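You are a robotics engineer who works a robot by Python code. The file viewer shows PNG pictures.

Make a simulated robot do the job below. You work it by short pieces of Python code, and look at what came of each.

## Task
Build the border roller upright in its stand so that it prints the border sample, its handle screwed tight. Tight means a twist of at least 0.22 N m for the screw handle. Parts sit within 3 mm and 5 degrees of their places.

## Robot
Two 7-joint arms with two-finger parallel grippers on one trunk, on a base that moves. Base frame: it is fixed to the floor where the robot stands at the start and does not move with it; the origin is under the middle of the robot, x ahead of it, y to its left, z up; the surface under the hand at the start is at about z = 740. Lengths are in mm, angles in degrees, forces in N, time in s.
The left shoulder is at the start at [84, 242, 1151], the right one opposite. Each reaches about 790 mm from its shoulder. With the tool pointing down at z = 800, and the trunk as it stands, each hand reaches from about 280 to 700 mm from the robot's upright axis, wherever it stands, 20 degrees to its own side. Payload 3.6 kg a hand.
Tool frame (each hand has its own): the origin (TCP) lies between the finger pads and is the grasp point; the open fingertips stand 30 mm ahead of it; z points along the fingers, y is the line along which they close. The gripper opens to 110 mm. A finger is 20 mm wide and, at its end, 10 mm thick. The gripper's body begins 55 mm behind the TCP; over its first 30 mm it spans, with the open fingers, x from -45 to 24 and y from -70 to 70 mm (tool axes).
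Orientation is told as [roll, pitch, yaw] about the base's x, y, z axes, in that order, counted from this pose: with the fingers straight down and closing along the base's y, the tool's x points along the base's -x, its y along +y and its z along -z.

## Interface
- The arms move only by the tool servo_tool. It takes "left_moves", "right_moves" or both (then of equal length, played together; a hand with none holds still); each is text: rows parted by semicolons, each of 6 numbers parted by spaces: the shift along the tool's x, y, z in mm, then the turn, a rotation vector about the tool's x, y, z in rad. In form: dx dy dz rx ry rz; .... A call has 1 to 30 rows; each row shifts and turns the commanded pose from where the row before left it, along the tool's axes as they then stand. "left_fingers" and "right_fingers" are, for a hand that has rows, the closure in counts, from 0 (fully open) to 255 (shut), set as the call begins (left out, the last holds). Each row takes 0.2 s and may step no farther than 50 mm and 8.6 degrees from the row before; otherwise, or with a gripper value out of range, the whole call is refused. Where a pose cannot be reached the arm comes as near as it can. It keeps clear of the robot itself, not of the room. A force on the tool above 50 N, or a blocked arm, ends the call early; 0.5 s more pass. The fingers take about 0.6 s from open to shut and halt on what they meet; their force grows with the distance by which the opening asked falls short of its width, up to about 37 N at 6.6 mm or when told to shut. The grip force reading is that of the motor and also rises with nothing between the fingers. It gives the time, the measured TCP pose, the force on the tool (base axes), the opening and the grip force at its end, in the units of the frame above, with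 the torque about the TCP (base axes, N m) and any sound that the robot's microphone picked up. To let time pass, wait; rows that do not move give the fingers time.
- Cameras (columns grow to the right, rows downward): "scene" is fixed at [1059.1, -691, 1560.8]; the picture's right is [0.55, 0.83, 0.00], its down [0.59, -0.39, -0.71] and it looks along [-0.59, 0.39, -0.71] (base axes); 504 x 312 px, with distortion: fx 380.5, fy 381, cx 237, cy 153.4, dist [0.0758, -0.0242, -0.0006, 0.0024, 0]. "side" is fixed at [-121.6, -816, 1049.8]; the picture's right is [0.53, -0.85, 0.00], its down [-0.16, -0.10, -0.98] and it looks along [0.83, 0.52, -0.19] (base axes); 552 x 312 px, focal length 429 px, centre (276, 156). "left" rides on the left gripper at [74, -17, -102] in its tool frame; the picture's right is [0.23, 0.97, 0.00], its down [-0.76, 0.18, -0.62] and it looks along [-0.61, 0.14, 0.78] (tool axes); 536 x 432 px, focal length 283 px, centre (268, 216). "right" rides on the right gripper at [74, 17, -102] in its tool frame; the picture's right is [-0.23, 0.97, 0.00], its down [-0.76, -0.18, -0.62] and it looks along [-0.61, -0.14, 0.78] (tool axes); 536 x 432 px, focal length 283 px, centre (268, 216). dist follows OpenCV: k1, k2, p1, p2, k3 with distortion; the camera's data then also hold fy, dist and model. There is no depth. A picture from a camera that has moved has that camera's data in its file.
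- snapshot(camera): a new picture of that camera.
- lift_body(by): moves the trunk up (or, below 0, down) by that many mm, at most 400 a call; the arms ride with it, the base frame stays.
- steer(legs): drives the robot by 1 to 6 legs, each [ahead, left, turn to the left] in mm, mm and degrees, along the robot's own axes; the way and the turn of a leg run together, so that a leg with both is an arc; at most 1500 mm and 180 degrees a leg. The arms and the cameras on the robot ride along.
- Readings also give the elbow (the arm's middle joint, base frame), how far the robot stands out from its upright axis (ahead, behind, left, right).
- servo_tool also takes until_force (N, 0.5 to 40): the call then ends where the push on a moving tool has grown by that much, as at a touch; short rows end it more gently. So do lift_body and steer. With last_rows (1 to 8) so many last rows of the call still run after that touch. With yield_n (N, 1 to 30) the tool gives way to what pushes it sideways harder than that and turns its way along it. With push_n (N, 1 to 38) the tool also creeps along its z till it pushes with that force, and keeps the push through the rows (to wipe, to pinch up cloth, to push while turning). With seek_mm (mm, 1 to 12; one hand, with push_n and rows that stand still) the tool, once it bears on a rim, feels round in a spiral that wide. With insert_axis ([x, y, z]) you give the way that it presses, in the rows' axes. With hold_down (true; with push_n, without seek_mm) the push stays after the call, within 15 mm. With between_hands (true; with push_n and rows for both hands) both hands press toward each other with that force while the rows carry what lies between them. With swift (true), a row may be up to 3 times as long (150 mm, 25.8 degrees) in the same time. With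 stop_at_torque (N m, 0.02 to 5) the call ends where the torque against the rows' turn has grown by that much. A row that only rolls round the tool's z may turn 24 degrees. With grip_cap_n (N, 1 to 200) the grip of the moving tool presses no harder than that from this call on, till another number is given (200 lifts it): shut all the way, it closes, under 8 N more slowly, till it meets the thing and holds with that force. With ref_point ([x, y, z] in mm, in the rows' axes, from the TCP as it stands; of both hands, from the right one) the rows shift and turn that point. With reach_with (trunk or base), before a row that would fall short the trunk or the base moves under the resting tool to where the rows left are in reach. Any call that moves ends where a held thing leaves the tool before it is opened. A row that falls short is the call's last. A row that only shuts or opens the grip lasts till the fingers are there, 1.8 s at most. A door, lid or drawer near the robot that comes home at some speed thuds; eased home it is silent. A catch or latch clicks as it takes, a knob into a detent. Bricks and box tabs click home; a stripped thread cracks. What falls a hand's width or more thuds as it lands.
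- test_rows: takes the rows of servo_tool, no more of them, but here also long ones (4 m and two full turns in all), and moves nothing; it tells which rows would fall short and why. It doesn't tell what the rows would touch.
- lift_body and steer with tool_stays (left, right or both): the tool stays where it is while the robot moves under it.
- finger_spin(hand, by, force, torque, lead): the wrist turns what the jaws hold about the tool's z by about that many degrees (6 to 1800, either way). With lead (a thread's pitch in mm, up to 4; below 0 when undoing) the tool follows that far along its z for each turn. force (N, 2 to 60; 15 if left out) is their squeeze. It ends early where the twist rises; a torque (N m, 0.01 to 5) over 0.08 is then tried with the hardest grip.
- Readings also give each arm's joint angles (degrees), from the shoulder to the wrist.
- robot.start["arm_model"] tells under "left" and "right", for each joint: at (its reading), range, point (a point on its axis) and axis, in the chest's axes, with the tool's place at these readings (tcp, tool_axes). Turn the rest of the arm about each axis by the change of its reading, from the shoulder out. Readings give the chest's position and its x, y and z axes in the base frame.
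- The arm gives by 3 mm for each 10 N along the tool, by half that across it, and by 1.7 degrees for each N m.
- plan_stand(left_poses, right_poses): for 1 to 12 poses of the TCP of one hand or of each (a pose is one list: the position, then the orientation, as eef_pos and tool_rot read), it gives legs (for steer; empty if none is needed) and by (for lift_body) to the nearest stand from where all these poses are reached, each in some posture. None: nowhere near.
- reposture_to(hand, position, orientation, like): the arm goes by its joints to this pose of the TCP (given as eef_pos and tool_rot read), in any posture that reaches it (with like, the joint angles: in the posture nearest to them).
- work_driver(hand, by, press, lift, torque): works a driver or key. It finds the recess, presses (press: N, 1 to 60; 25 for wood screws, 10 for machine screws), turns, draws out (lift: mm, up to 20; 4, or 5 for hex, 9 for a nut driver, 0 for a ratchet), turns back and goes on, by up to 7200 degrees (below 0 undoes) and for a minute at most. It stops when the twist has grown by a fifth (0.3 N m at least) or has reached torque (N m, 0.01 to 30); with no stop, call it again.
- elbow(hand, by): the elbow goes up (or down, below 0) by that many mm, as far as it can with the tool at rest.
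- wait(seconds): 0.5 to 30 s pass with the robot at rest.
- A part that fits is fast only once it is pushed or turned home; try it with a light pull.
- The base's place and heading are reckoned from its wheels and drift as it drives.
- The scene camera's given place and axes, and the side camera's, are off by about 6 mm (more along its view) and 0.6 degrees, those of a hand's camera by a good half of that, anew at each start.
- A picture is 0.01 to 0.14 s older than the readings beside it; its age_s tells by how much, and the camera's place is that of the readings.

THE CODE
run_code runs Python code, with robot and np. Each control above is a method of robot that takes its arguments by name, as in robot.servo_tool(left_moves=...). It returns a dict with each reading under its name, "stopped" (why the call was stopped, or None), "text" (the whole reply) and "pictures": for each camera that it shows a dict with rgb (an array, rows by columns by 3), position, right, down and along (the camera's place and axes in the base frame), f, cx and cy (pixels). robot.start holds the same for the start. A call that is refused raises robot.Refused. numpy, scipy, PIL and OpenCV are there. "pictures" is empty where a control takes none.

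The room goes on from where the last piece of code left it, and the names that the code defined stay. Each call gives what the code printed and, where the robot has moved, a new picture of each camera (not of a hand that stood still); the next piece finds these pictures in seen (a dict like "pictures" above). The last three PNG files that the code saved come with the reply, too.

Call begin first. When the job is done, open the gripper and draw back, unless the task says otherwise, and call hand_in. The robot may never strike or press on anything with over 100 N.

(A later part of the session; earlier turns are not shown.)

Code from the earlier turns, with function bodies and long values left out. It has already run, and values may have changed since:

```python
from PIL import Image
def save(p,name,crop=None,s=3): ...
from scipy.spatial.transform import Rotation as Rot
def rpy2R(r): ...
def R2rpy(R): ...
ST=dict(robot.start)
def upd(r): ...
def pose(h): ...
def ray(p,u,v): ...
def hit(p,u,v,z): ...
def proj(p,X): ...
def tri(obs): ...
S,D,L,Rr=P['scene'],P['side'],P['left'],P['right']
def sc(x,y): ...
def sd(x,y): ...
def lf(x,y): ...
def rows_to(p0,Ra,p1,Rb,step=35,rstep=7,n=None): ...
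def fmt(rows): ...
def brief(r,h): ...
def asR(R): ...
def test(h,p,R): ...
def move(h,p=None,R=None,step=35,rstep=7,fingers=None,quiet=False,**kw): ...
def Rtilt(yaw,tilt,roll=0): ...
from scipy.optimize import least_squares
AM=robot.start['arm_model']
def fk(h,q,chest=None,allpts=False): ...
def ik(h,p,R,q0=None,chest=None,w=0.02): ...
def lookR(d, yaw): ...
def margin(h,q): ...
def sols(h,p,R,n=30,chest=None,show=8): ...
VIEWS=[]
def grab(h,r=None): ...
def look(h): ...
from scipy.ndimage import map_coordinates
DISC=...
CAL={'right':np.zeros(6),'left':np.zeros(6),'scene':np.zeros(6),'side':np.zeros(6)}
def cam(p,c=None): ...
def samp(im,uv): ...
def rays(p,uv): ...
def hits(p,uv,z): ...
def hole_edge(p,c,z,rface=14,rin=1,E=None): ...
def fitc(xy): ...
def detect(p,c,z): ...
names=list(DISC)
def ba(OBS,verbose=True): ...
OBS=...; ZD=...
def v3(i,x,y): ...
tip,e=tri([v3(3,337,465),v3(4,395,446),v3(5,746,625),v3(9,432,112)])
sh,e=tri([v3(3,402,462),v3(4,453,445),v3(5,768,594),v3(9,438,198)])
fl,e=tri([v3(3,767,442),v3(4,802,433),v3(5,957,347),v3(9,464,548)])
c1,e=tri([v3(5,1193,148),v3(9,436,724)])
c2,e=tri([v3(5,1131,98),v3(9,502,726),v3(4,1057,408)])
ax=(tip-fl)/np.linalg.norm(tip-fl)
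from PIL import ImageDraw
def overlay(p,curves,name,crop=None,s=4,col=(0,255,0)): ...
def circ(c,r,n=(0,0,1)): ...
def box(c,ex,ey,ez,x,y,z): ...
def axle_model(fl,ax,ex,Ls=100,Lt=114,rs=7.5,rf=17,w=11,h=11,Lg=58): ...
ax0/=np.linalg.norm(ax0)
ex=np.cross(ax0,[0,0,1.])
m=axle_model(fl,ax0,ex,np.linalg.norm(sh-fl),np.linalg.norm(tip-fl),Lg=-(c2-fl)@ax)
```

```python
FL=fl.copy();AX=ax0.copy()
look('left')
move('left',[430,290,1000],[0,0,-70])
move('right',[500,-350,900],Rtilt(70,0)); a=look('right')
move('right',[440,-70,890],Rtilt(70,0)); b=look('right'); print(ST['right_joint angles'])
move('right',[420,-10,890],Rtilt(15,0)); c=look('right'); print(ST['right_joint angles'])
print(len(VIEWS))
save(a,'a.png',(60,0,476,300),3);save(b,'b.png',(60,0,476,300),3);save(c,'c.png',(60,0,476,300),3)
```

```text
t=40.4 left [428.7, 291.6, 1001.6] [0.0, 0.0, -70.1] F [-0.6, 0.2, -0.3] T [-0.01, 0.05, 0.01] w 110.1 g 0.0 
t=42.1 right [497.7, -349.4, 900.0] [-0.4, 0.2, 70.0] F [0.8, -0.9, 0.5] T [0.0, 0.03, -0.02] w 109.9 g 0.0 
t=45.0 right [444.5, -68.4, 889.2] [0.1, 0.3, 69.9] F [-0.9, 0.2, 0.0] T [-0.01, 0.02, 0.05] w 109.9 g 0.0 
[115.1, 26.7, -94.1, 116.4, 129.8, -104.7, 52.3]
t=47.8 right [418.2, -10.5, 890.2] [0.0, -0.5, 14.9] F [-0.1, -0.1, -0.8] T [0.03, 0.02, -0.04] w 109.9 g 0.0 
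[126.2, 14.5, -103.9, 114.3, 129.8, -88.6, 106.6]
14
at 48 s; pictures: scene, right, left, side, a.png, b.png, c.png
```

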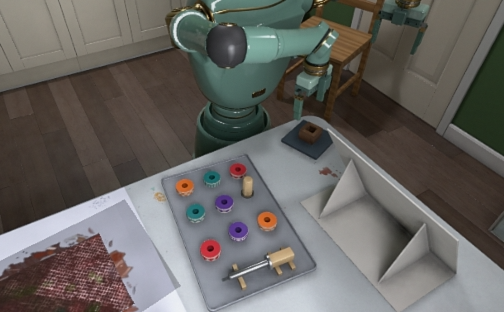

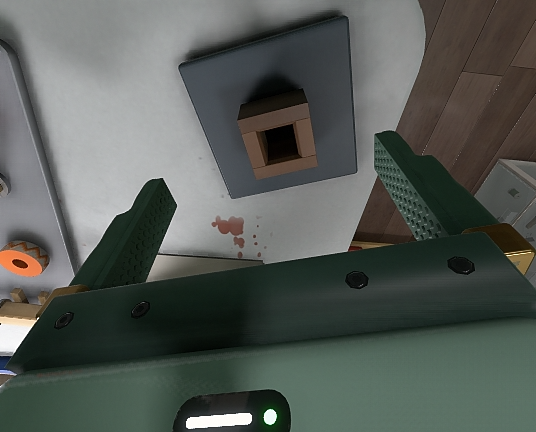

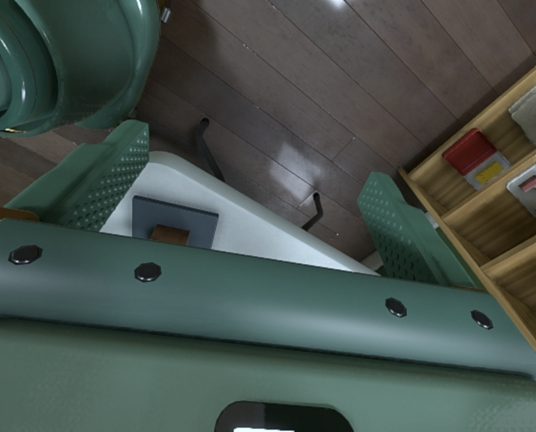

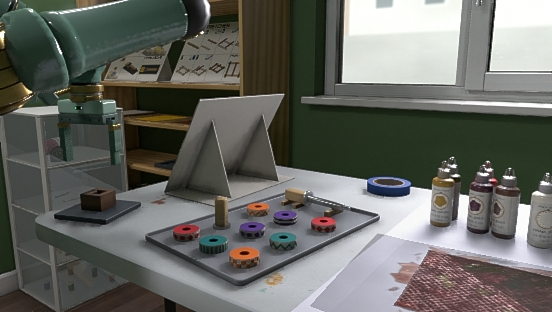

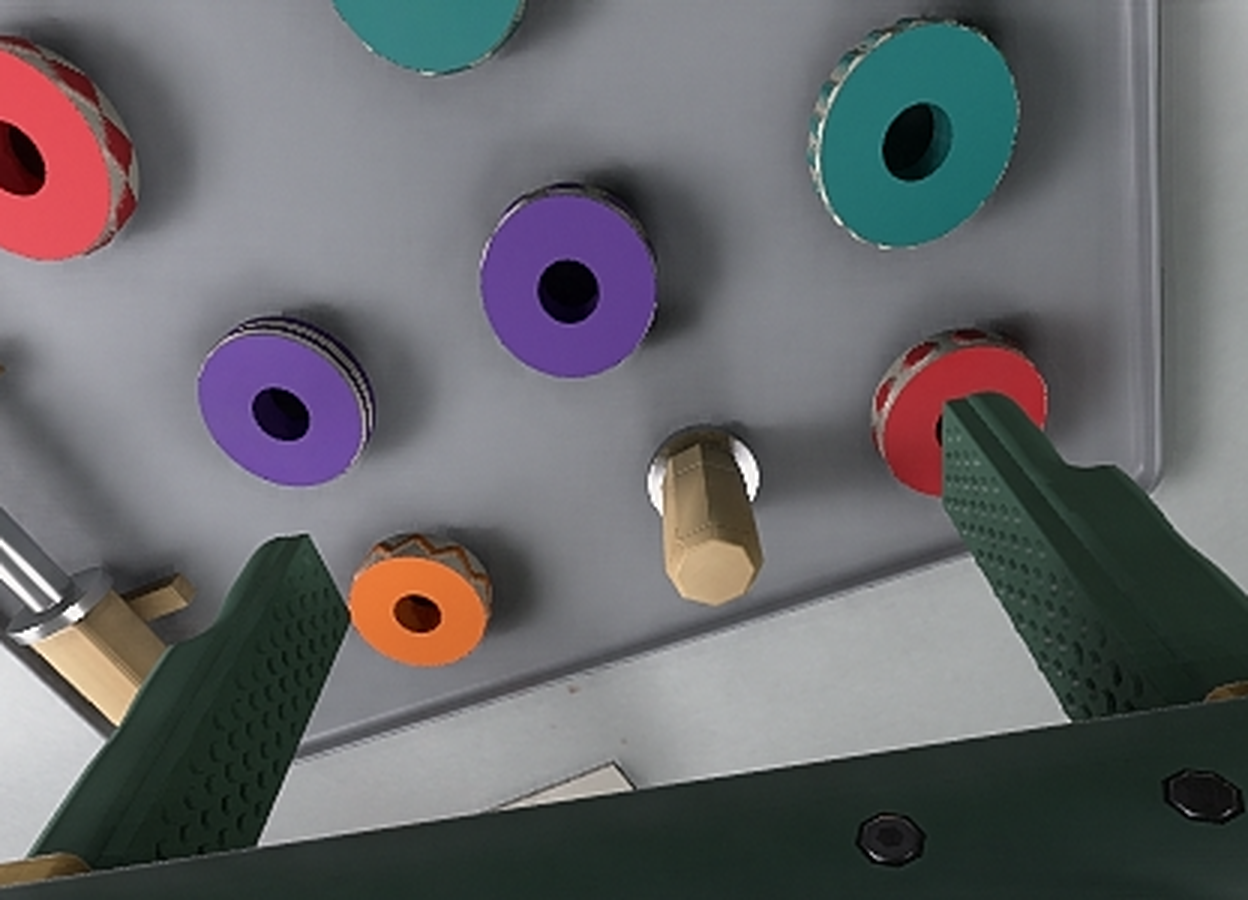

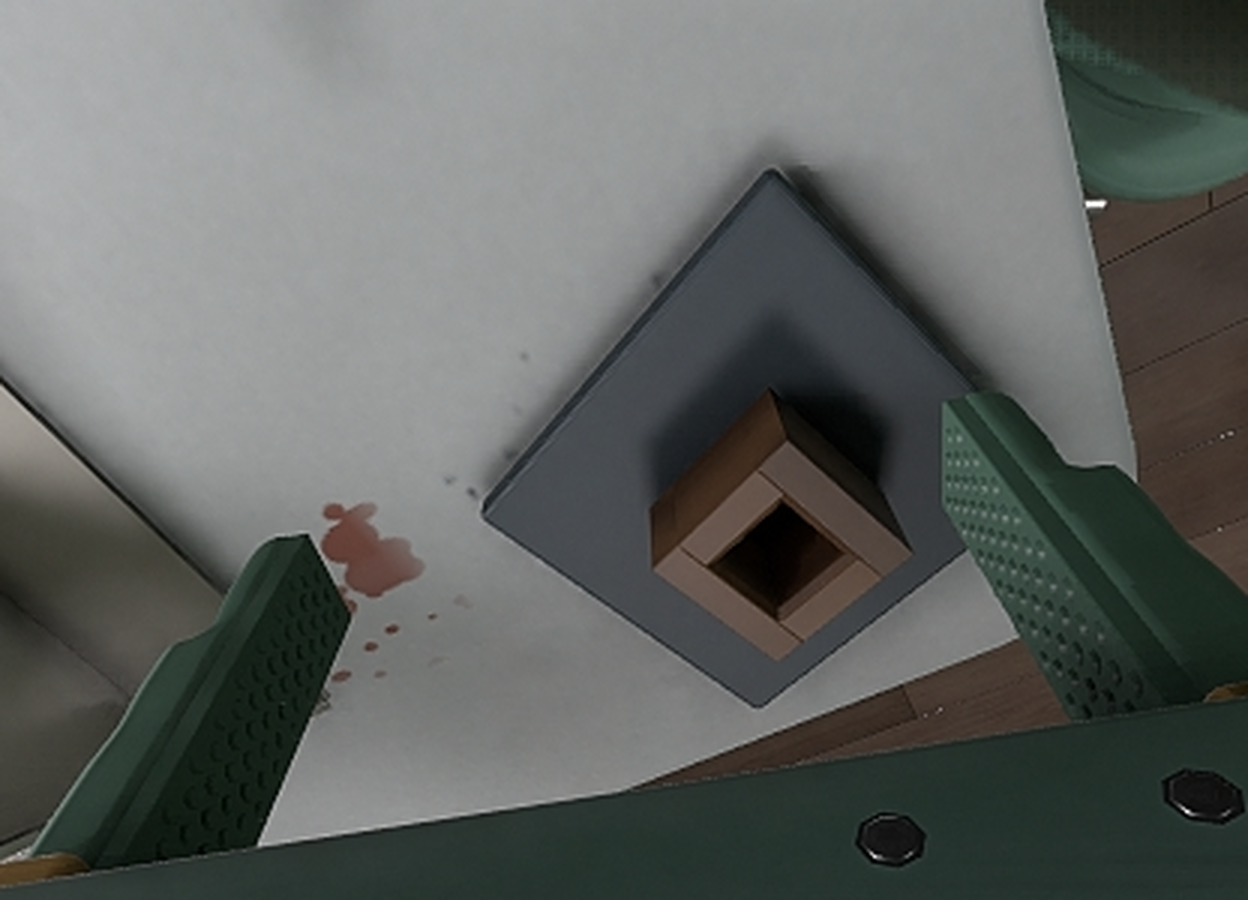

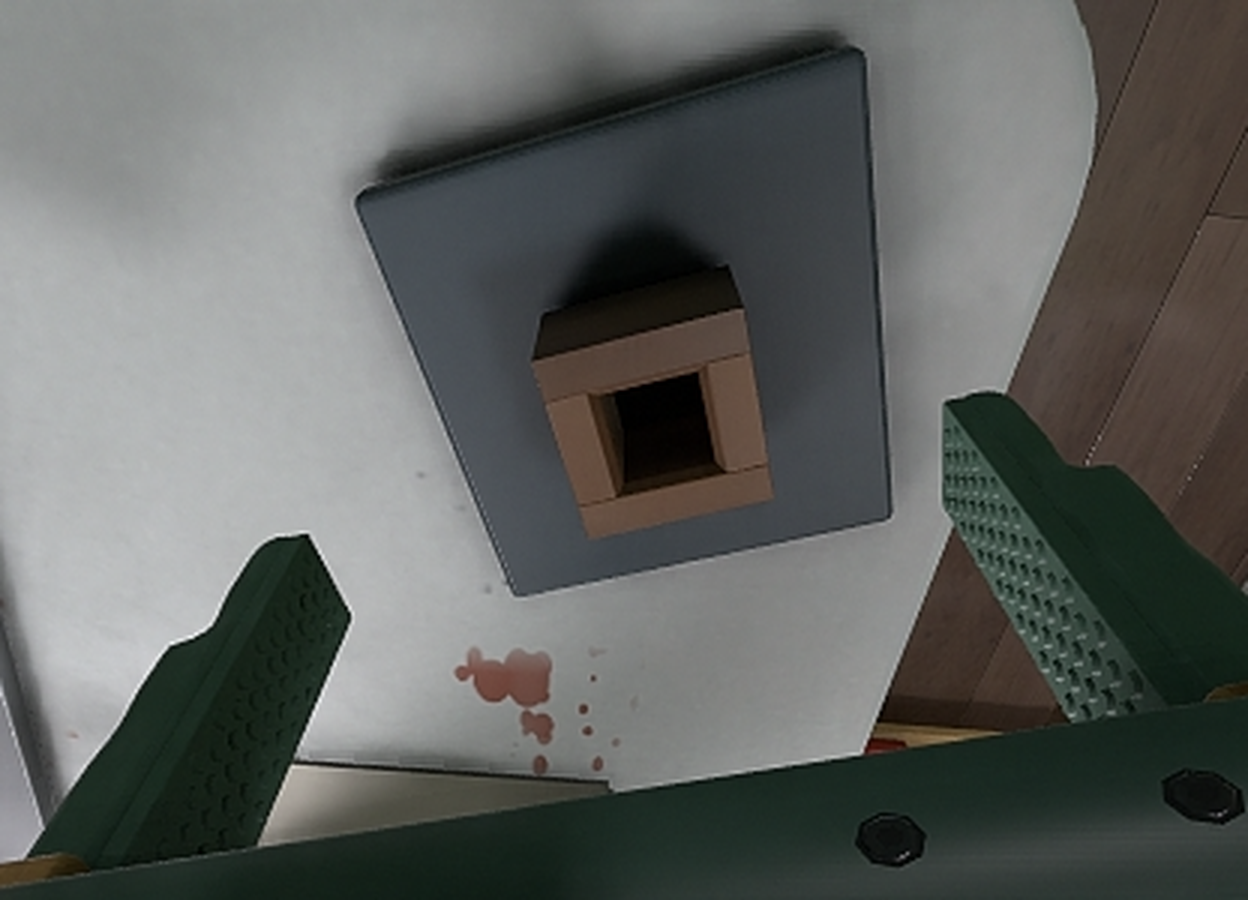

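```python
T=[]
for n,o in dict(nr=[v3(12,789,440),v3(13,532,361)],nl=[v3(12,912,552),v3(13,745,308)],fl=[v3(12,778,660),v3(13,773,498)],fr=[v3(12,652,570),v3(13,588,538)],
   inr=[v3(12,784,494),v3(13,588,394)],inl=[v3(12,851,552),v3(13,707,363)],ifr=[v3(12,706,565),v3(13,617,497)],ifl=[v3(12,778,620),v3(13,727,472)],
   bnr=[v3(12,771,172),v3(13,357,203)],bfr=[v3(12,483,515),v3(13,515,596)],bfl=[v3(12,759,708),v3(13,890,518)],low=[v3(12,769,390),v3(13,541,315)]).items():
    X,e=tri(o);T.append(X);print(n,X,e)
T=np.array(T);SC=T[:4].mean(0);print(SC,T[4:8].mean(0))
for i in range(4):
    d=T[(i+1)%4]-T[i];print(np.linalg.norm(d),np.degrees(np.arctan2(d[1],d[0])))
d=T[9]-T[8];print(np.linalg.norm(d),np.degrees(np.arctan2(d[1],d[0])));d=T[10]-T[9];print(np.linalg.norm(d),np.degrees(np.arctan2(d[1],d[0])))
print(np.linalg.norm(T[4]-T[5]),np.linalg.norm(T[4]-T[6]))
print('handle top',tri([v3(11,714,574),v3(1,886,582)]),'base',tri([v3(11,704,484),v3(1,851,445)]))
overlay(VIEWS[7],[],'a.png',None,2);overlay(VIEWS[8],[],'b.png',None,2)
```

```text
nr [416.71 -31.51 789.84] [array([-0.2,  0.3]), array([-0.1, -0.3])]
nl [402.75  18.18 788.96] [array([-0.2,  0.3]), array([-0.1, -0.4])]
fl [451.5   31.82 790.13] [array([-0.,  0.]), array([-0., -0.])]
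fr [466.39 -17.34 789.78] [array([ 0.2, -0.4]), array([0.2, 0.4])]
inr [424.71 -17.99 789.22] [array([-0.1,  0.2]), array([-0.1, -0.3])]
inl [417.28  11.06 785.65] [array([-0.1,  0.1]), array([-0.1, -0.2])]
ifr [453.19  -9.86 789.24] [array([-0. ,  0.1]), array([-0. , -0.1])]
ifl [444.83  18.82 789.1 ] [array([-0.,  0.]), array([-0. , -0.1])]
bnr [391.84 -79.32 749.6 ] [array([-0.5,  0.9]), array([-0.5, -0.9])]
bfr [513.17 -43.4  752.66] [array([-0.,  0.]), array([-0., -0.])]
bfl [477.11  78.26 754.01] [array([ 0., -0.]), array([0., 0.])]
low [417.04 -31.79 755.83] [array([ 0.1, -0.1]), array([0.1, 0.1])]
[434.34   0.29 789.68] [435.     0.51 788.3 ]
51.61942883000165 105.69082600502725
50.63092976327909 15.635171387493815
51.371292917618746 -73.1468947147981
51.6598028190144 -164.08380294904967
126.5666838402335 16.49143504331138
126.90112769253496 106.5092670396371
30.19533575754424 29.620566737064365
handle top (array([ 506.95, -289.37,  802.12]), [array([-0.1, -0.3]), array([0.3, 0.1])]) base (array([ 506.68, -288.07,  747.4 ]), [array([0. , 0.1]), array([-0.1, -0. ])])
at 48 s; pictures: a.png, b.png
```

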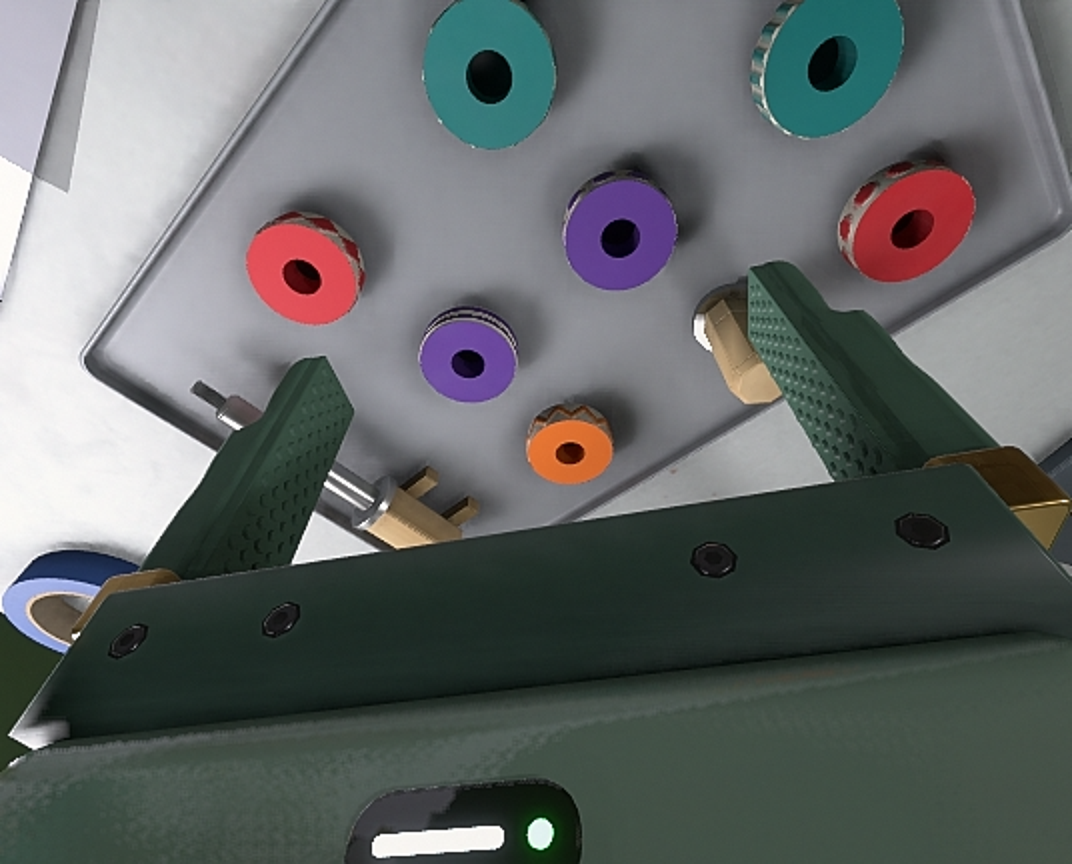

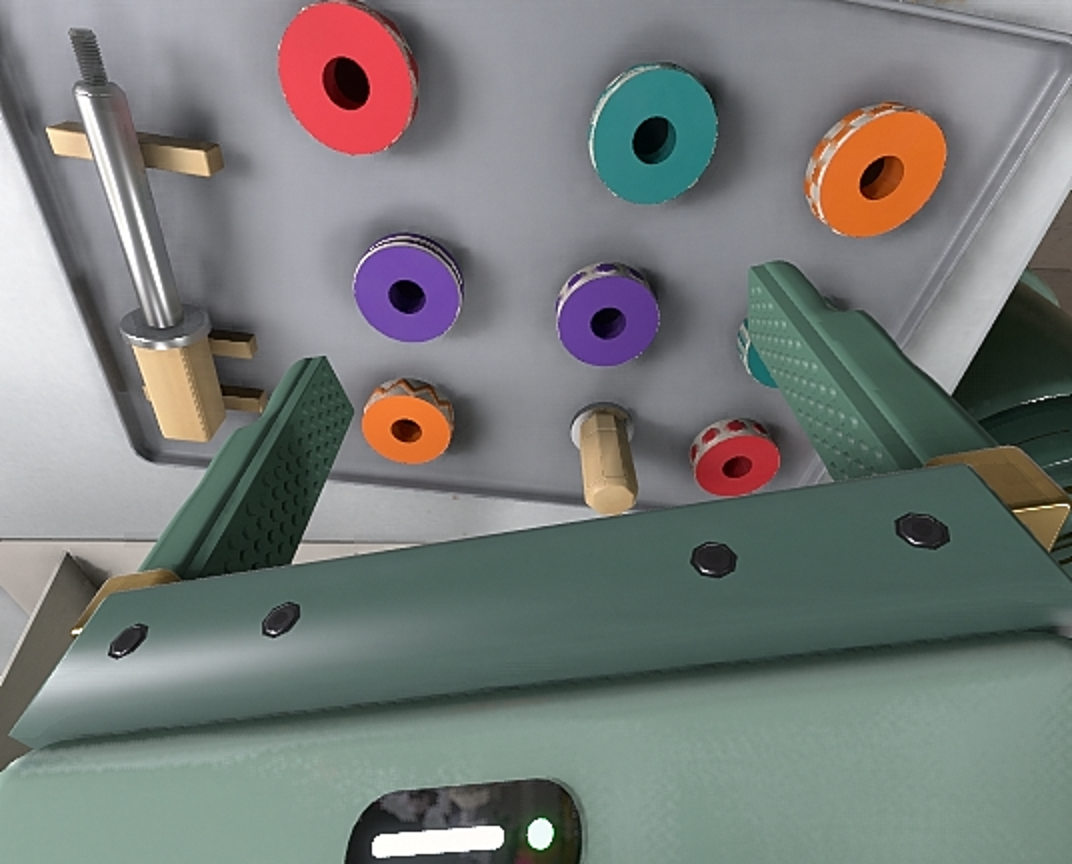

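```python
SYAW=16.3; HP=np.array([506.8,-288.8])
def chest_at(x,y,hd):
    Rz=Rot.from_euler('z',hd,degrees=True).as_matrix()
    return (Rz@(np.array([103.5,-0.8,1058.])-[3.6,0,0])+[x,y,0], Rz@np.array([[0.9579,0,-0.2871],[0,1,0],[0.2871,0,0.9579]]).T)
def ikm(h,p,R,q0,chest=None):
    rg=np.array(AM[h]['range']);R=asR(R);mid=rg.mean(1);half=(rg[:,1]-rg[:,0])/2;p=np.array(p,float)
    def f(q):
        a,B=fk(h,q,chest);U,_,Vt=np.linalg.svd(B.T@R)
        return np.r_[a-p,Rot.from_matrix(U@Vt).as_rotvec()*300,((q-mid)/half)**3*1.0]
    s=least_squares(f,np.clip(q0,rg[:,0]+2.1,rg[:,1]-2.1),bounds=(rg[:,0]+2,rg[:,1]-2),max_nfev=60)
    return s.x,np.linalg.norm(s.fun[:6])
hd=np.degrees(np.arctan2(-AX[1],-AX[0]));print(hd)
G=FL+AX*28+[0,0,12]
qa=[105,50,-85,80,125,-110,40];qb=[105,50,-85,80,-125,110,-100]
for base in [(3.6,0,0),(40,-130,0),(40,-130,12)]:
    ch=chest_at(*base);print('BASE',base)
    for n,p,R in [('A pick',G,Rtilt(hd,25)),('A put',[434,0,850],Rtilt(SYAW-90,-65)),('B pick',G,Rtilt(hd-180,-35)),('B put16',[434,0,850],Rtilt(SYAW,55)),('B put106',[434,0,850],Rtilt(SYAW+90,55)),('top',[434,0,985],Rtilt(70,0)),('low',[434,0,850],Rtilt(70,0)),('or1',[398,-424,775],Rtilt(30,0))]:
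        out=[]
        for q0 in(qa,qb):
            q,e=ikm('right',p,R,q0,ch);out.append('%s e%.0f m%.0f'%(q.round(0).astype(int),e,margin('right',q).min()))
        print(n,' | '.join(out))
```

```text
79.40420610307777
BASE (3.6, 0, 0)
A pick [  92   26  -45   11  107 -103  -67] e23 m9 | [ 101   26 -144   11 -161  -94  -76] e23 m3
A put [ 75  40 -73 111 131 -56 136] e0 m33 | [ 72  39 -71 111 -81  58 -73] e0 m33
B pick [  92   30  -66   11  138 -102  109] e31 m9 | [  94   30  -85   11  -87  100 -134] e31 m9
B put16 [  56   15  -74  137   44 -136  112] e0 m7 | [ 153  -21 -135  136 -162   77  -39] e12 m2
B put106 [ 63  32 -55 113 118 -80 -20] e0 m31 | [ 77  37 -71 113 -94  65 117] e0 m31
top [ 126   14  -88  105  146 -112   58] e0 m18 | [ 142   13 -104  117  -90   82 -170] e64 m2
low [ 108   14  -94  109  123 -105   58] e0 m35 | [ 136    5 -122  113  -90   63 -170] e21 m2
or1 [ 37  89 -37 122 107 -90  30] e0 m22 | [ 133   76 -145  128 -133   77 -170] e74 m2
BASE (40, -130, 0)
A pick [  76   32  -44   56  109 -106  -34] e0 m54 | [ 123   39 -145   97 -122   14 -170] e150 m2
A put [ 93  20 -98 107 122 -27 141] e0 m31 | [ 80  20 -84 107 -92  42 -49] e0 m37
B pick [ 80  37 -57  54 125 -93 135] e0 m37 | [ 90  40 -80  54 -89  82 -98] e0 m52
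B put16 [  58  -10  -84  117   45 -145  124] e0 m13 | [ 130  -21 -115  118 -162  100  -76] e15 m2
B put106 [ 73  15 -71 108 101 -67  -8] e0 m36 | [  75   15  -73  108 -113   64  137] e0 m35
top [ 125  -10  -84   86  145 -114   65] e0 m13 | [ 138   -8  -96   98  -90   88 -170] e48 m2
low [ 105  -10  -91   91  123 -108   66] e0 m13 | [ 129  -14 -111   94  -90   74 -170] e13 m2
or1 [  72   76  -75  140  103 -102   66] e0 m4 | [ 108   75 -113  140 -134   90 -170] e0 m2
BASE (40, -130, 12)
A pick [ 65  55 -41  73 117 -99 -32] e0 m47 | [ 122   59 -145  102 -132   18 -170] e153 m2
A put [ 105   34 -113  120  121   -8  138] e0 m24 | [  76   37  -80  120 -101   38  -36] e0 m24
B pick [ 74  62 -63  70 133 -81 133] e0 m31 | [ 80  63 -73  70 -87  78 -94] e0 m68
B put16 [  81    2  -95  126   83 -162  170] e13 m2 | [ 133  -18 -122  127 -161  107  -64] e0 m3
B put106 [ 67  30 -65 121  95 -65  -1] e0 m23 | [ 126   23 -130  121 -132   -3 -138] e0 m17
top [ 126    6  -86  100  146 -112   74] e0 m18 | [ 138    6  -98  104  -90   93 -170] e19 m2
low [ 108    5  -93  105  123 -105   75] e0 m28 | [ 122    3 -107  105 -103   84 -164] e0 m8
or1 [ 82  98 -91 142  98 -85  53] e22 m2 | [  35  101  -49  142 -127   75 -170] e22 m2
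at 48 s; pictures: none, as the robot has not moved
```

```python
for base in [(45,-30,5),(50,-50,0),(35,-50,8)]:
    ch=chest_at(*base);print('BASE',base)
    for n,p,R in [('B pick',G,Rtilt(hd-180,-35)),('B pre',G+[0,0,100],Rtilt(hd-180,-35)),('B put106',[434,0,850],Rtilt(SYAW+90,55)),('B put106hi',[434,0,920],Rtilt(SYAW+90,55)),('top',[434,0,985],Rtilt(70,0)),('low',[434,0,850],Rtilt(70,0)),('or1',[398,-424,775],Rtilt(30,0)),('red1',[429,-267,775],Rtilt(30,0)),('or1hi',[398,-424,880],Rtilt(30,0))]:
        q,e=ikm('right',p,R,qa,ch);print(n,'%s e%.0f m%.0f'%(q.round(0).astype(int),e,margin('right',q).min()),fk('right',q,ch,True)[3].round(0))
```

```text
BASE (45, -30, 5)
B pick [  74   47  -43   45  128 -105  127] e0 m36 [ 405. -458.  950.]
B pre [  86   53  -52   52  139 -113  140] e0 m25 [ 404. -478.  998.]
B put106 [ 63  38 -60 125 108 -69 -12] e0 m19 [ 398. -417.  885.]
B put106hi [ 74  38 -59 128 115 -72  -3] e0 m16 [ 426. -415.  926.]
top [ 128   15  -87  113  147 -109   69] e0 m17 [ 476. -286. 1165.]
low [ 110   14  -95  118  122 -102   70] e0 m26 [ 497. -281. 1066.]
or1 [ 45 106 -58 135  99 -71  32] e0 m9 [ 196. -568. 1113.]
red1 [  78   71  -80  140  103 -104   77] e0 m4 [ 325. -535.  995.]
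or1hi [ 62 113 -51 138 125 -91  32] e0 m6 [ 152. -562. 1135.]
BASE (50, -50, 0)
B pick [  80   40  -52   44  128 -101  127] e0 m36 [ 403. -475.  953.]
B pre [  91   45  -60   52  138 -108  140] e0 m26 [ 402. -496. 1004.]
B put106 [ 67  28 -64 120 106 -71 -11] e0 m24 [ 397. -415.  877.]
B put106hi [ 77  28 -63 122 113 -73  -2] e0 m22 [ 427. -414.  922.]
top [ 127    4  -86  105  146 -110   67] e0 m18 [ 462. -288. 1162.]
low [ 108    4  -94  109  123 -104   68] e0 m27 [ 482. -285. 1061.]
or1 [ 30  93 -35 136 101 -86  42] e0 m8 [ 192. -605. 1058.]
red1 [  87   58  -89  137  105 -105   82] e0 m7 [ 346. -543.  990.]
or1hi [  48   99  -31  139  127 -102   46] e0 m5 [ 172. -603. 1095.]
BASE (35, -50, 8)
B pick [ 75  53 -51  49 133 -99 126] e0 m31 [ 403. -479.  958.]
B pre [  88   58  -59   56  141 -107  139] e0 m23 [ 401. -497. 1007.]
B put106 [ 63  39 -60 125 106 -68 -11] e0 m19 [ 407. -420.  885.]
B put106hi [ 74  39 -58 128 113 -71  -1] e0 m16 [ 435. -417.  927.]
top [ 127   15  -87  111  147 -110   70] e0 m17 [ 479. -286. 1163.]
low [ 109   15  -95  116  123 -103   71] e0 m28 [ 499. -281. 1064.]
or1 [ 46 107 -60 137  97 -69  35] e0 m7 [ 208. -579. 1119.]
red1 [  78   71  -80  141  103 -104   80] e0 m3 [ 340. -541.  995.]
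or1hi [ 65 114 -54 140 125 -91  35] e0 m4 [ 160. -575. 1135.]
at 48 s; pictures: none, as the robot has not moved
```

```python
move('right',[480,-330,930],Rtilt(0,0))
r=upd(robot.steer(legs=[[40,-45,0]]));brief(r,'right');print(r['robot x, y, heading'],r['chest position'])
Rpick=Rtilt(hd-180,-35)
move('right',[600,-430,920],Rtilt(-50,-15));print(ST['right_joint angles'])
cross=FL+AX*28
Ppick=cross-Rpick[:,2]*15
print(Ppick)
test('right',Ppick+[0,0,90],Rpick)
```

```text
t=50.7 right [480.2, -330.4, 930.5] [0.2, 0.4, 0.0] F [-0.2, 0.1, 1.1] T [0.0, 0.01, -0.02] w 109.9 g 0.1 
t=51.9 right [519.1, -374.3, 933.6] [0.0, 0.2, 0.0] F [0.0, -0.5, 0.6] T [-0.01, -0.01, 0.02] w 109.9 g 0.0 
[35.3, -46.8, -0.1] [141.7, -43.8, 1058.6]
t=54.0 right [600.4, -431.1, 918.0] [-0.2, 15.3, -50.2] F [-0.2, 0.5, 0.0] T [0.02, 0.0, 0.0] w 109.9 g 0.1 
[129.6, 55.2, -117.5, 76.5, 154.8, -111.3, 103.3]
[ 707.53 -413.18  777.09]
7 every row is in reach
at 54 s; pictures: scene, right, left, side
```

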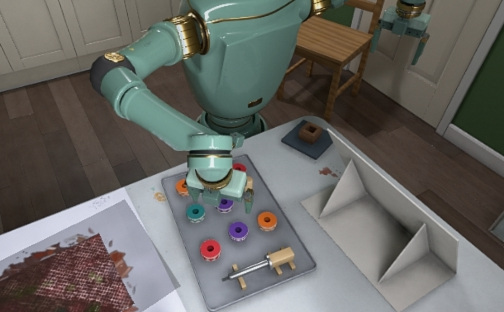

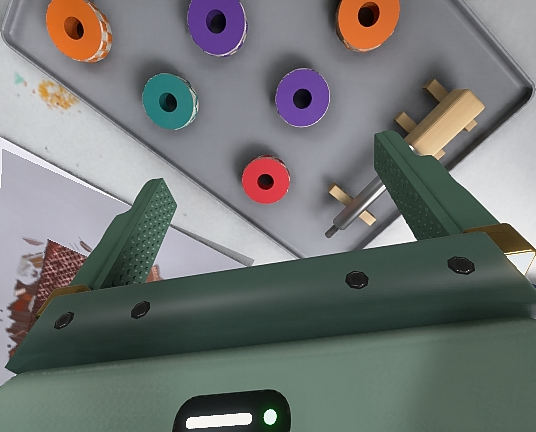

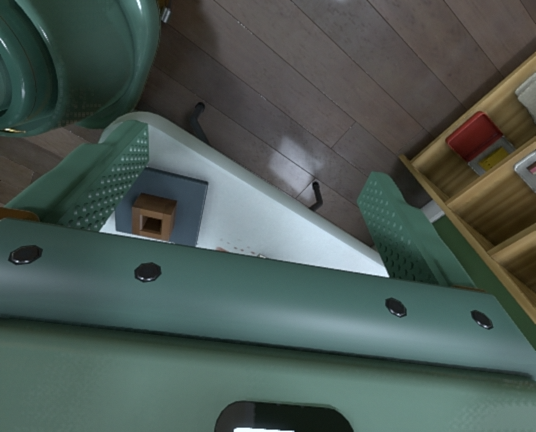

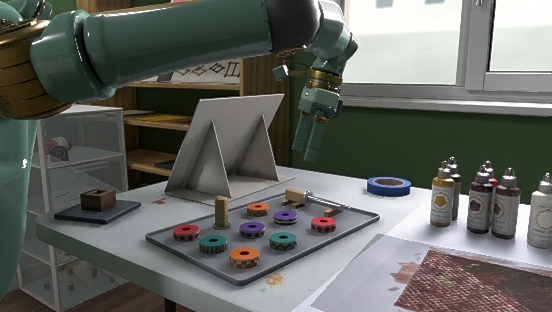

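```python
print('bottle',hit(D,440,225,742),hit(D,478,234,742),hit(D,505,239,742))
def drift(p,keys=None):
    out=[]
    for k,c in DISC.items():
        if keys and k not in keys: continue
        d=detect(p,c,ZD)
        if d: print(k,d[1]-c,round(d[2],2));out.append(d[1]-c)
    return np.mean(out,0) if out else None
p=look('right');print(drift(p))
move('right',Ppick+[0,0,70],Rpick,fingers=150);print(ST['right_joint angles'])
p=look('right');print(drift(p))
m=axle_model(FL,AX,ex,96,112,w=12,h=12,Lg=64)
overlay(p,m,'a.png',(150,0,400,270),4)
```

```text
bottle [ 764.13 -654.89  742.  ] [ 751.34 -727.86  742.  ] [ 750.73 -774.36  742.  ]
orange1 [-0.17  0.08] 8.49
teal2 [0.24 0.02] 8.47
purple2 [ 0.43 -0.08] 8.41
red2 [ 0.37 -0.13] 8.38
[ 0.22 -0.03]
t=56.5 right [708.1, -413.8, 847.5] [-0.1, 35.2, -100.7] F [0.4, 0.5, -0.1] T [-0.01, -0.02, 0.01] w 45.5 g 0.1 
[101.5, 45.3, -90.6, 44.3, 154.7, -95.8, 123.7]
purple1 [ 0.27 -2.03] 8.52
purple2 [ 0.53 -1.94] 8.47
orange2 [ 0.51 -1.98] 8.47
[ 0.44 -1.98]
at 57 s; pictures: scene, right, side, a.png
```

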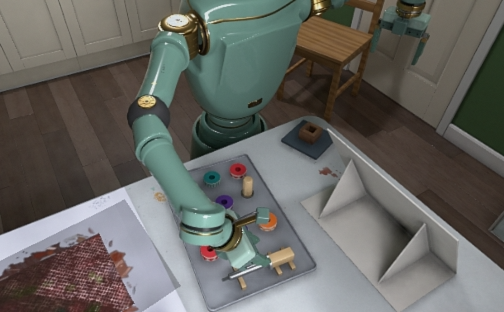

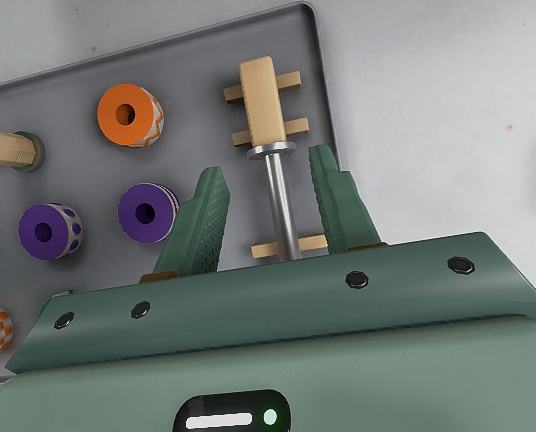

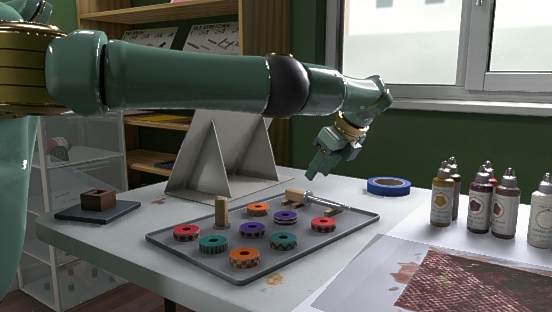

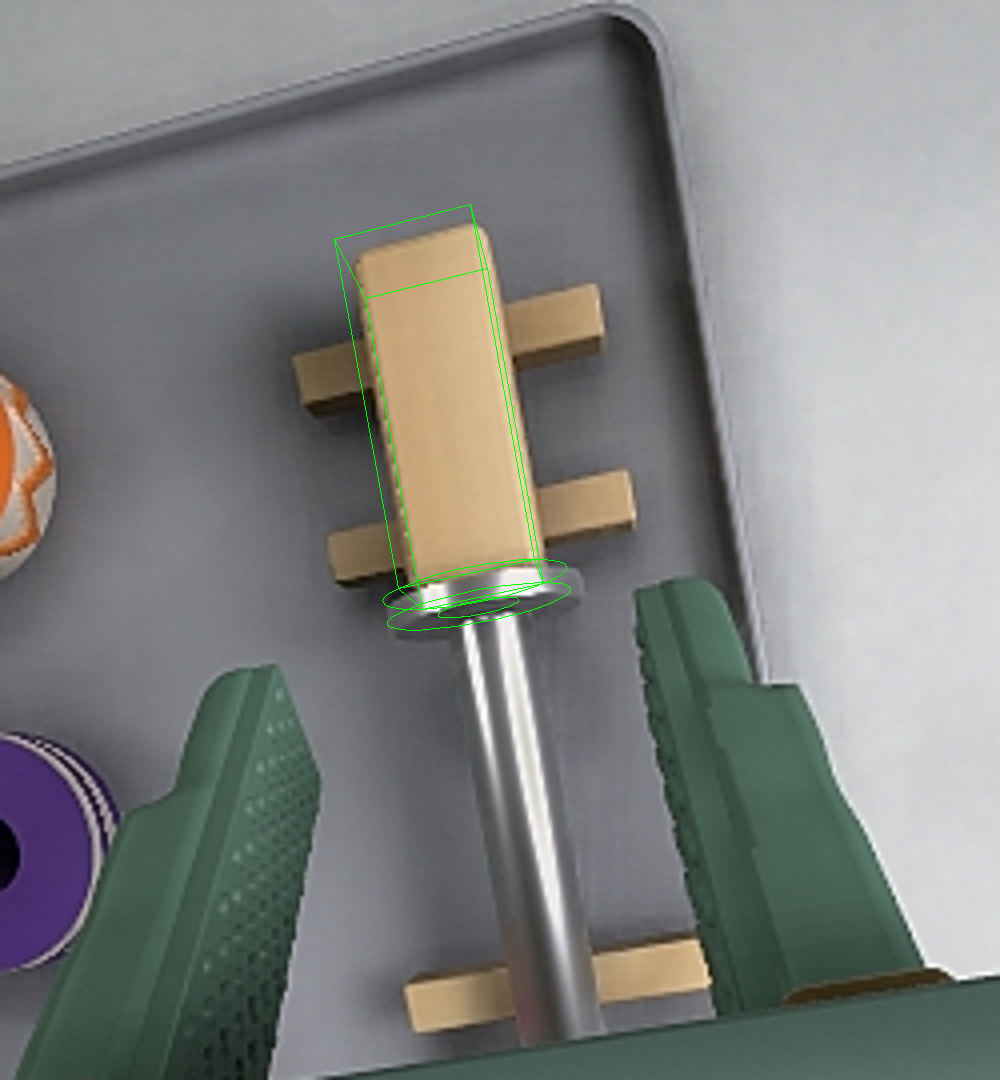

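```python
EPOCH={i:0 for i in range(14)}
def collect():
    O=[]
    for i,p in enumerate(VIEWS):
        if p['hand']!='right': continue
        for k,c in DISC.items():
            d=detect(p,c,ZD)
            if d: O.append((i,k,d[0]))
    return O
OBS=collect()
vi=sorted(set(o[0] for o in OBS))
def ba2():
    def f(x):
        c=x[:6];z=x[6];r=x[7];res=[];dr=x[24:26];pv=x[26:].reshape(-1,6)
        qs={}
        for j,i in enumerate(vi):
            q=cam(VIEWS[i],c);tp=VIEWS[i]['tp'];dR=Rot.from_rotvec(np.radians(pv[j,3:])).as_matrix()
            q['position']=tp+dR@(q['position']-tp)+pv[j,:3]+(np.r_[dr,0] if i>=14 else 0)
            for a in('right','down','along'): q[a]=dR@q[a]
            qs[i]=q
        for i,k,e in OBS:
            q=qs[i];C=x[8+2*names.index(k):10+2*names.index(k)]
            h=hits(q,e,z)[:,:2];cc,rr=fitc(h);dist=np.linalg.norm(q['position']-[*C,z])
            res+=list((cc-C)/(0.03+dist*0.0005))+[(rr-r)/0.3]
        return np.r_[res,c[:3]/3,c[3:]/0.4,dr/1.5,pv[:,:3].ravel()/0.3,pv[:,3:].ravel()/0.06]
    x0=np.r_[CAL['right'],ZD,8.4,np.concatenate([DISC[k] for k in names]),0,0,np.zeros(6*len(vi))]
    s=least_squares(f,x0);cov=np.linalg.inv(s.jac.T@s.jac)
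    print(s.x[:8],np.sqrt(np.diag(cov))[:8],'rms',np.sqrt(np.mean(s.fun**2)),'drift',s.x[24:26]);print(s.x[26:].reshape(-1,6))
    return s.x
x=ba2();print(x[8:24].reshape(-1,2)-np.array([DISC[k] for k in names]))
def fingers_model(p,w):
    tp,tR=p['tp'],p['tR'];out=[]
    for s in(-1,1): out+=box(tp,tR[:,0],tR[:,1],tR[:,2],(-10,10),(s*w/2,s*(w/2+10)),(-20,30))
    return out
old=CAL['right'].copy();CAL['right']=x[:6]
overlay(VIEWS[-1],fingers_model(VIEWS[-1],45.5),'a.png',(150,120,400,290),5)
overlay(VIEWS[13],fingers_model(VIEWS[13],109.9),'b.png',(80,110,480,300),3)
```

```text
[  0.39  -0.46  -0.79  -0.06   0.13  -0.28 757.85   8.33] [0.27 0.49 0.56 0.04 0.06 0.05 0.63 0.04] rms 0.5307378505726537 drift [-0.34  0.55]
[[-0.14 -0.02 -0.02  0.    0.01 -0.01]
 [-0.15 -0.33  0.25 -0.05 -0.01 -0.05]
 [-0.23  0.23 -0.06  0.03  0.01 -0.01]
 [-0.23  0.2  -0.3   0.03  0.01  0.  ]
 [ 0.73 -0.27  0.27 -0.02 -0.09 -0.01]
 [-0.43  0.16 -0.01  0.02  0.04 -0.  ]
 [ 0.32 -0.05 -0.17 -0.02 -0.03 -0.05]
 [-0.35 -0.25 -0.62 -0.07  0.    0.02]
 [ 0.37  0.07  0.79 -0.01 -0.09  0.04]
 [ 0.12  0.24 -0.15  0.05  0.01  0.06]
 [ 0.24 -0.39 -0.18 -0.04 -0.05  0.05]
 [-0.26  0.41  0.19  0.03  0.03 -0.04]]
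[[ 0.36 -0.75]
 [ 0.37 -0.58]
 [ 0.94 -0.43]
 [ 0.39 -0.44]
 [ 0.58 -0.15]
 [ 0.05 -0.31]
 [ 0.02 -0.74]
 [ 0.13  0.1 ]]
at 57 s; pictures: a.png, b.png
```

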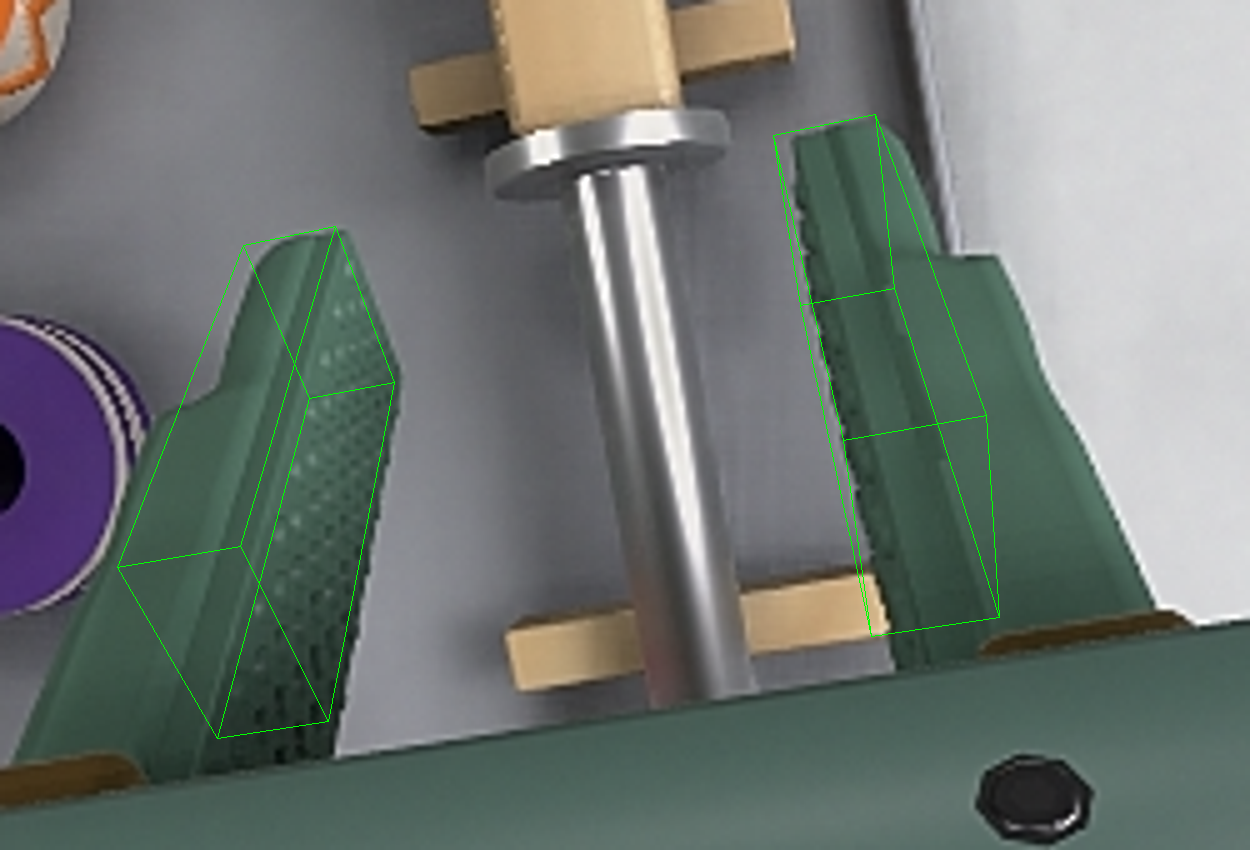

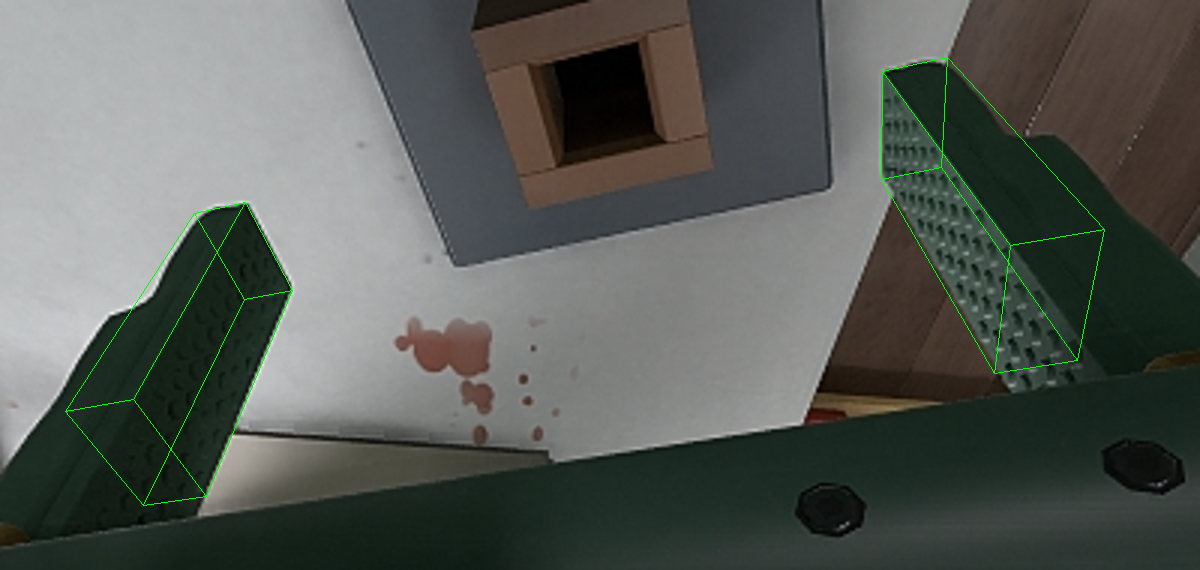

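```python
ZD=x[6]
for j,k in enumerate(names): DISC[k]=x[8+2*j:10+2*j].copy()
tip,e=tri([v3(3,337,465),v3(4,395,446),v3(5,746,625),v3(9,432,112)]);print(tip,e)
fl,e=tri([v3(3,767,442),v3(4,802,433),v3(5,957,347),v3(9,464,548)]);print(fl,e)
q=cam(VIEWS[15]);print('this view flange',hit(q,150+485/4,614/4,764.3),'shaft',hit(q,150+562/4,1030/4,764.3))
T=np.array([tri(o)[0] for o in ([v3(12,789,440),v3(13,532,361)],[v3(12,912,552),v3(13,745,308)],[v3(12,778,660),v3(13,773,498)],[v3(12,652,570),v3(13,588,538)])]);SC=T.mean(0);print('stand',SC)
f2=hit(q,150+485/4,614/4,764.3);s2=hit(q,150+562/4,1030/4,764.3);print((s2-f2)/np.linalg.norm(s2-f2),AX)
FL=np.array([*(0.5*(f2+fl))[:2],764.3]);cross=FL+AX*28
Ppick=cross-Rpick[:,2]*15;print(Ppick)
move('right',Ppick+[0,0,25],Rpick,step=15)
p=look('right')
overlay(p,axle_model(FL,AX,ex,96,112,w=12,h=12,Lg=64),'a.png',(150,0,400,270),4)
```

```text
[ 693.53 -487.03  763.66] [array([ 0.2, -0. ]), array([1.2, 0.3]), array([-0.6,  0.4]), array([ 0. , -0.7])]
[ 713.93 -377.6   764.4 ] [array([-0.2, -0.2]), array([0.4, 0.3]), array([0.7, 0.3]), array([ 0.8, -0.4])]
this view flange [ 714.7  -378.18  764.3 ] shaft [ 700.82 -454.5   764.3 ]
stand [434.61  -0.03 788.74]
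[-0.18 -0.98  0.  ] [-0.18 -0.98 -0.  ]
[ 707.58 -413.87  776.59]
t=58.1 right [707.7, -414.6, 802.3] [0.0, 35.0, -100.6] F [0.5, 1.4, -0.7] T [0.02, -0.02, 0.03] w 45.5 g 0.0
at 59 s; pictures: scene, right, side, a.png
```

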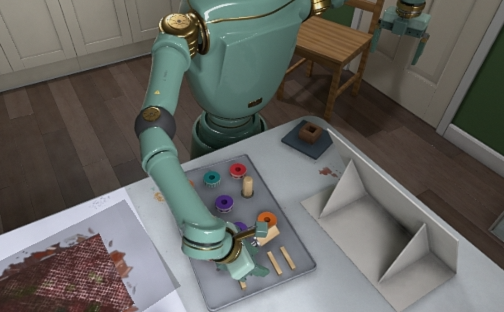

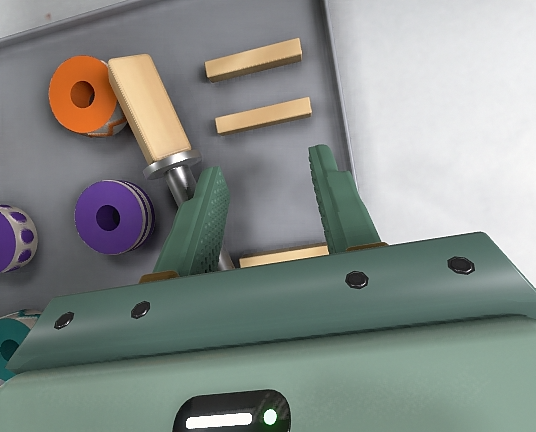

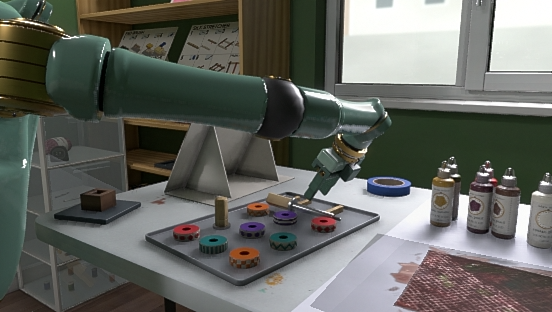

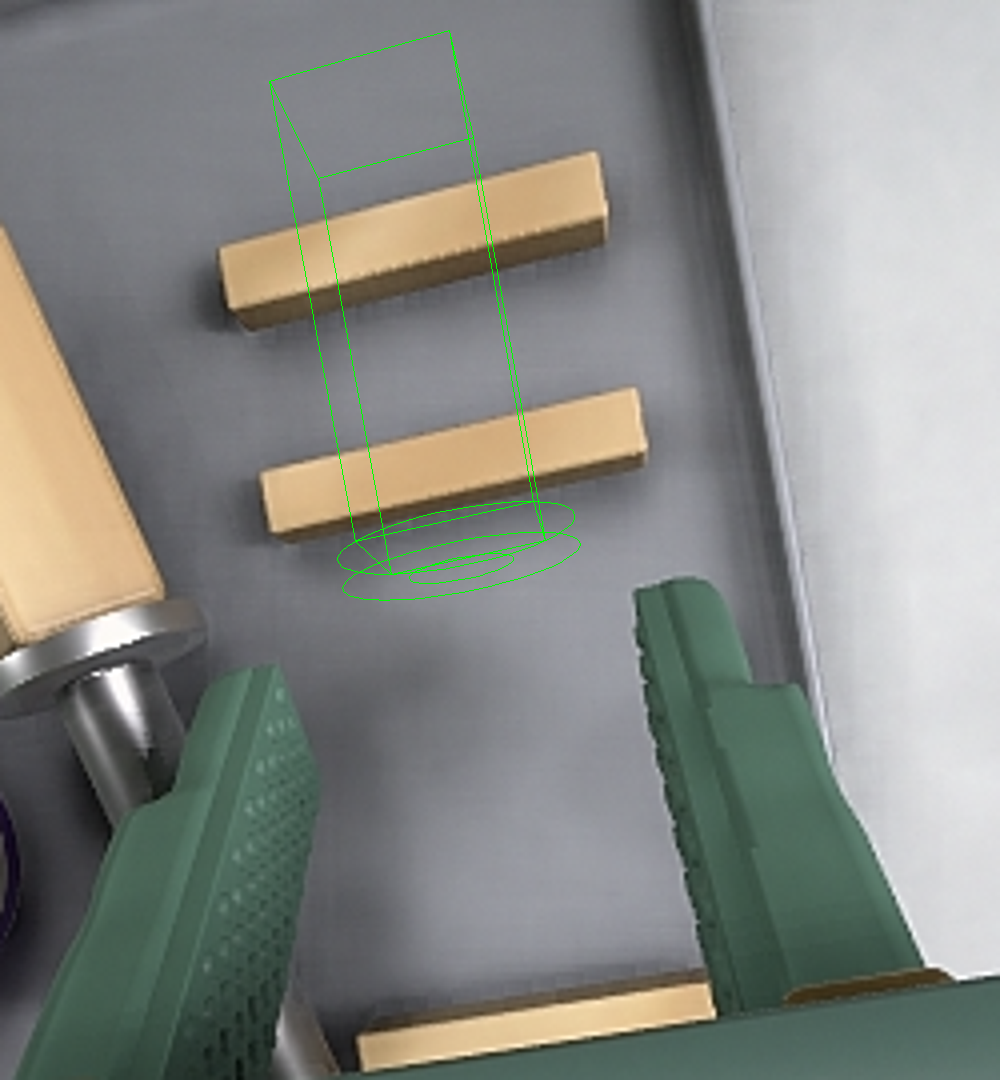

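```python
print(ST['text'])
print(drift(VIEWS[-1]))
save(seen['scene'],'a.png',(150,170,330,312),7);save(seen['side'],'b.png',(220,110,400,260),7);save(seen['right'],'c.png',(0,0,400,300),3)
```

```text
taken
purple2 [ 0.09 -0.05] 8.43
orange2 [ 0.07 -0.41] 8.42
[ 0.08 -0.23]
at 59 s; pictures: a.png, b.png, c.png
```

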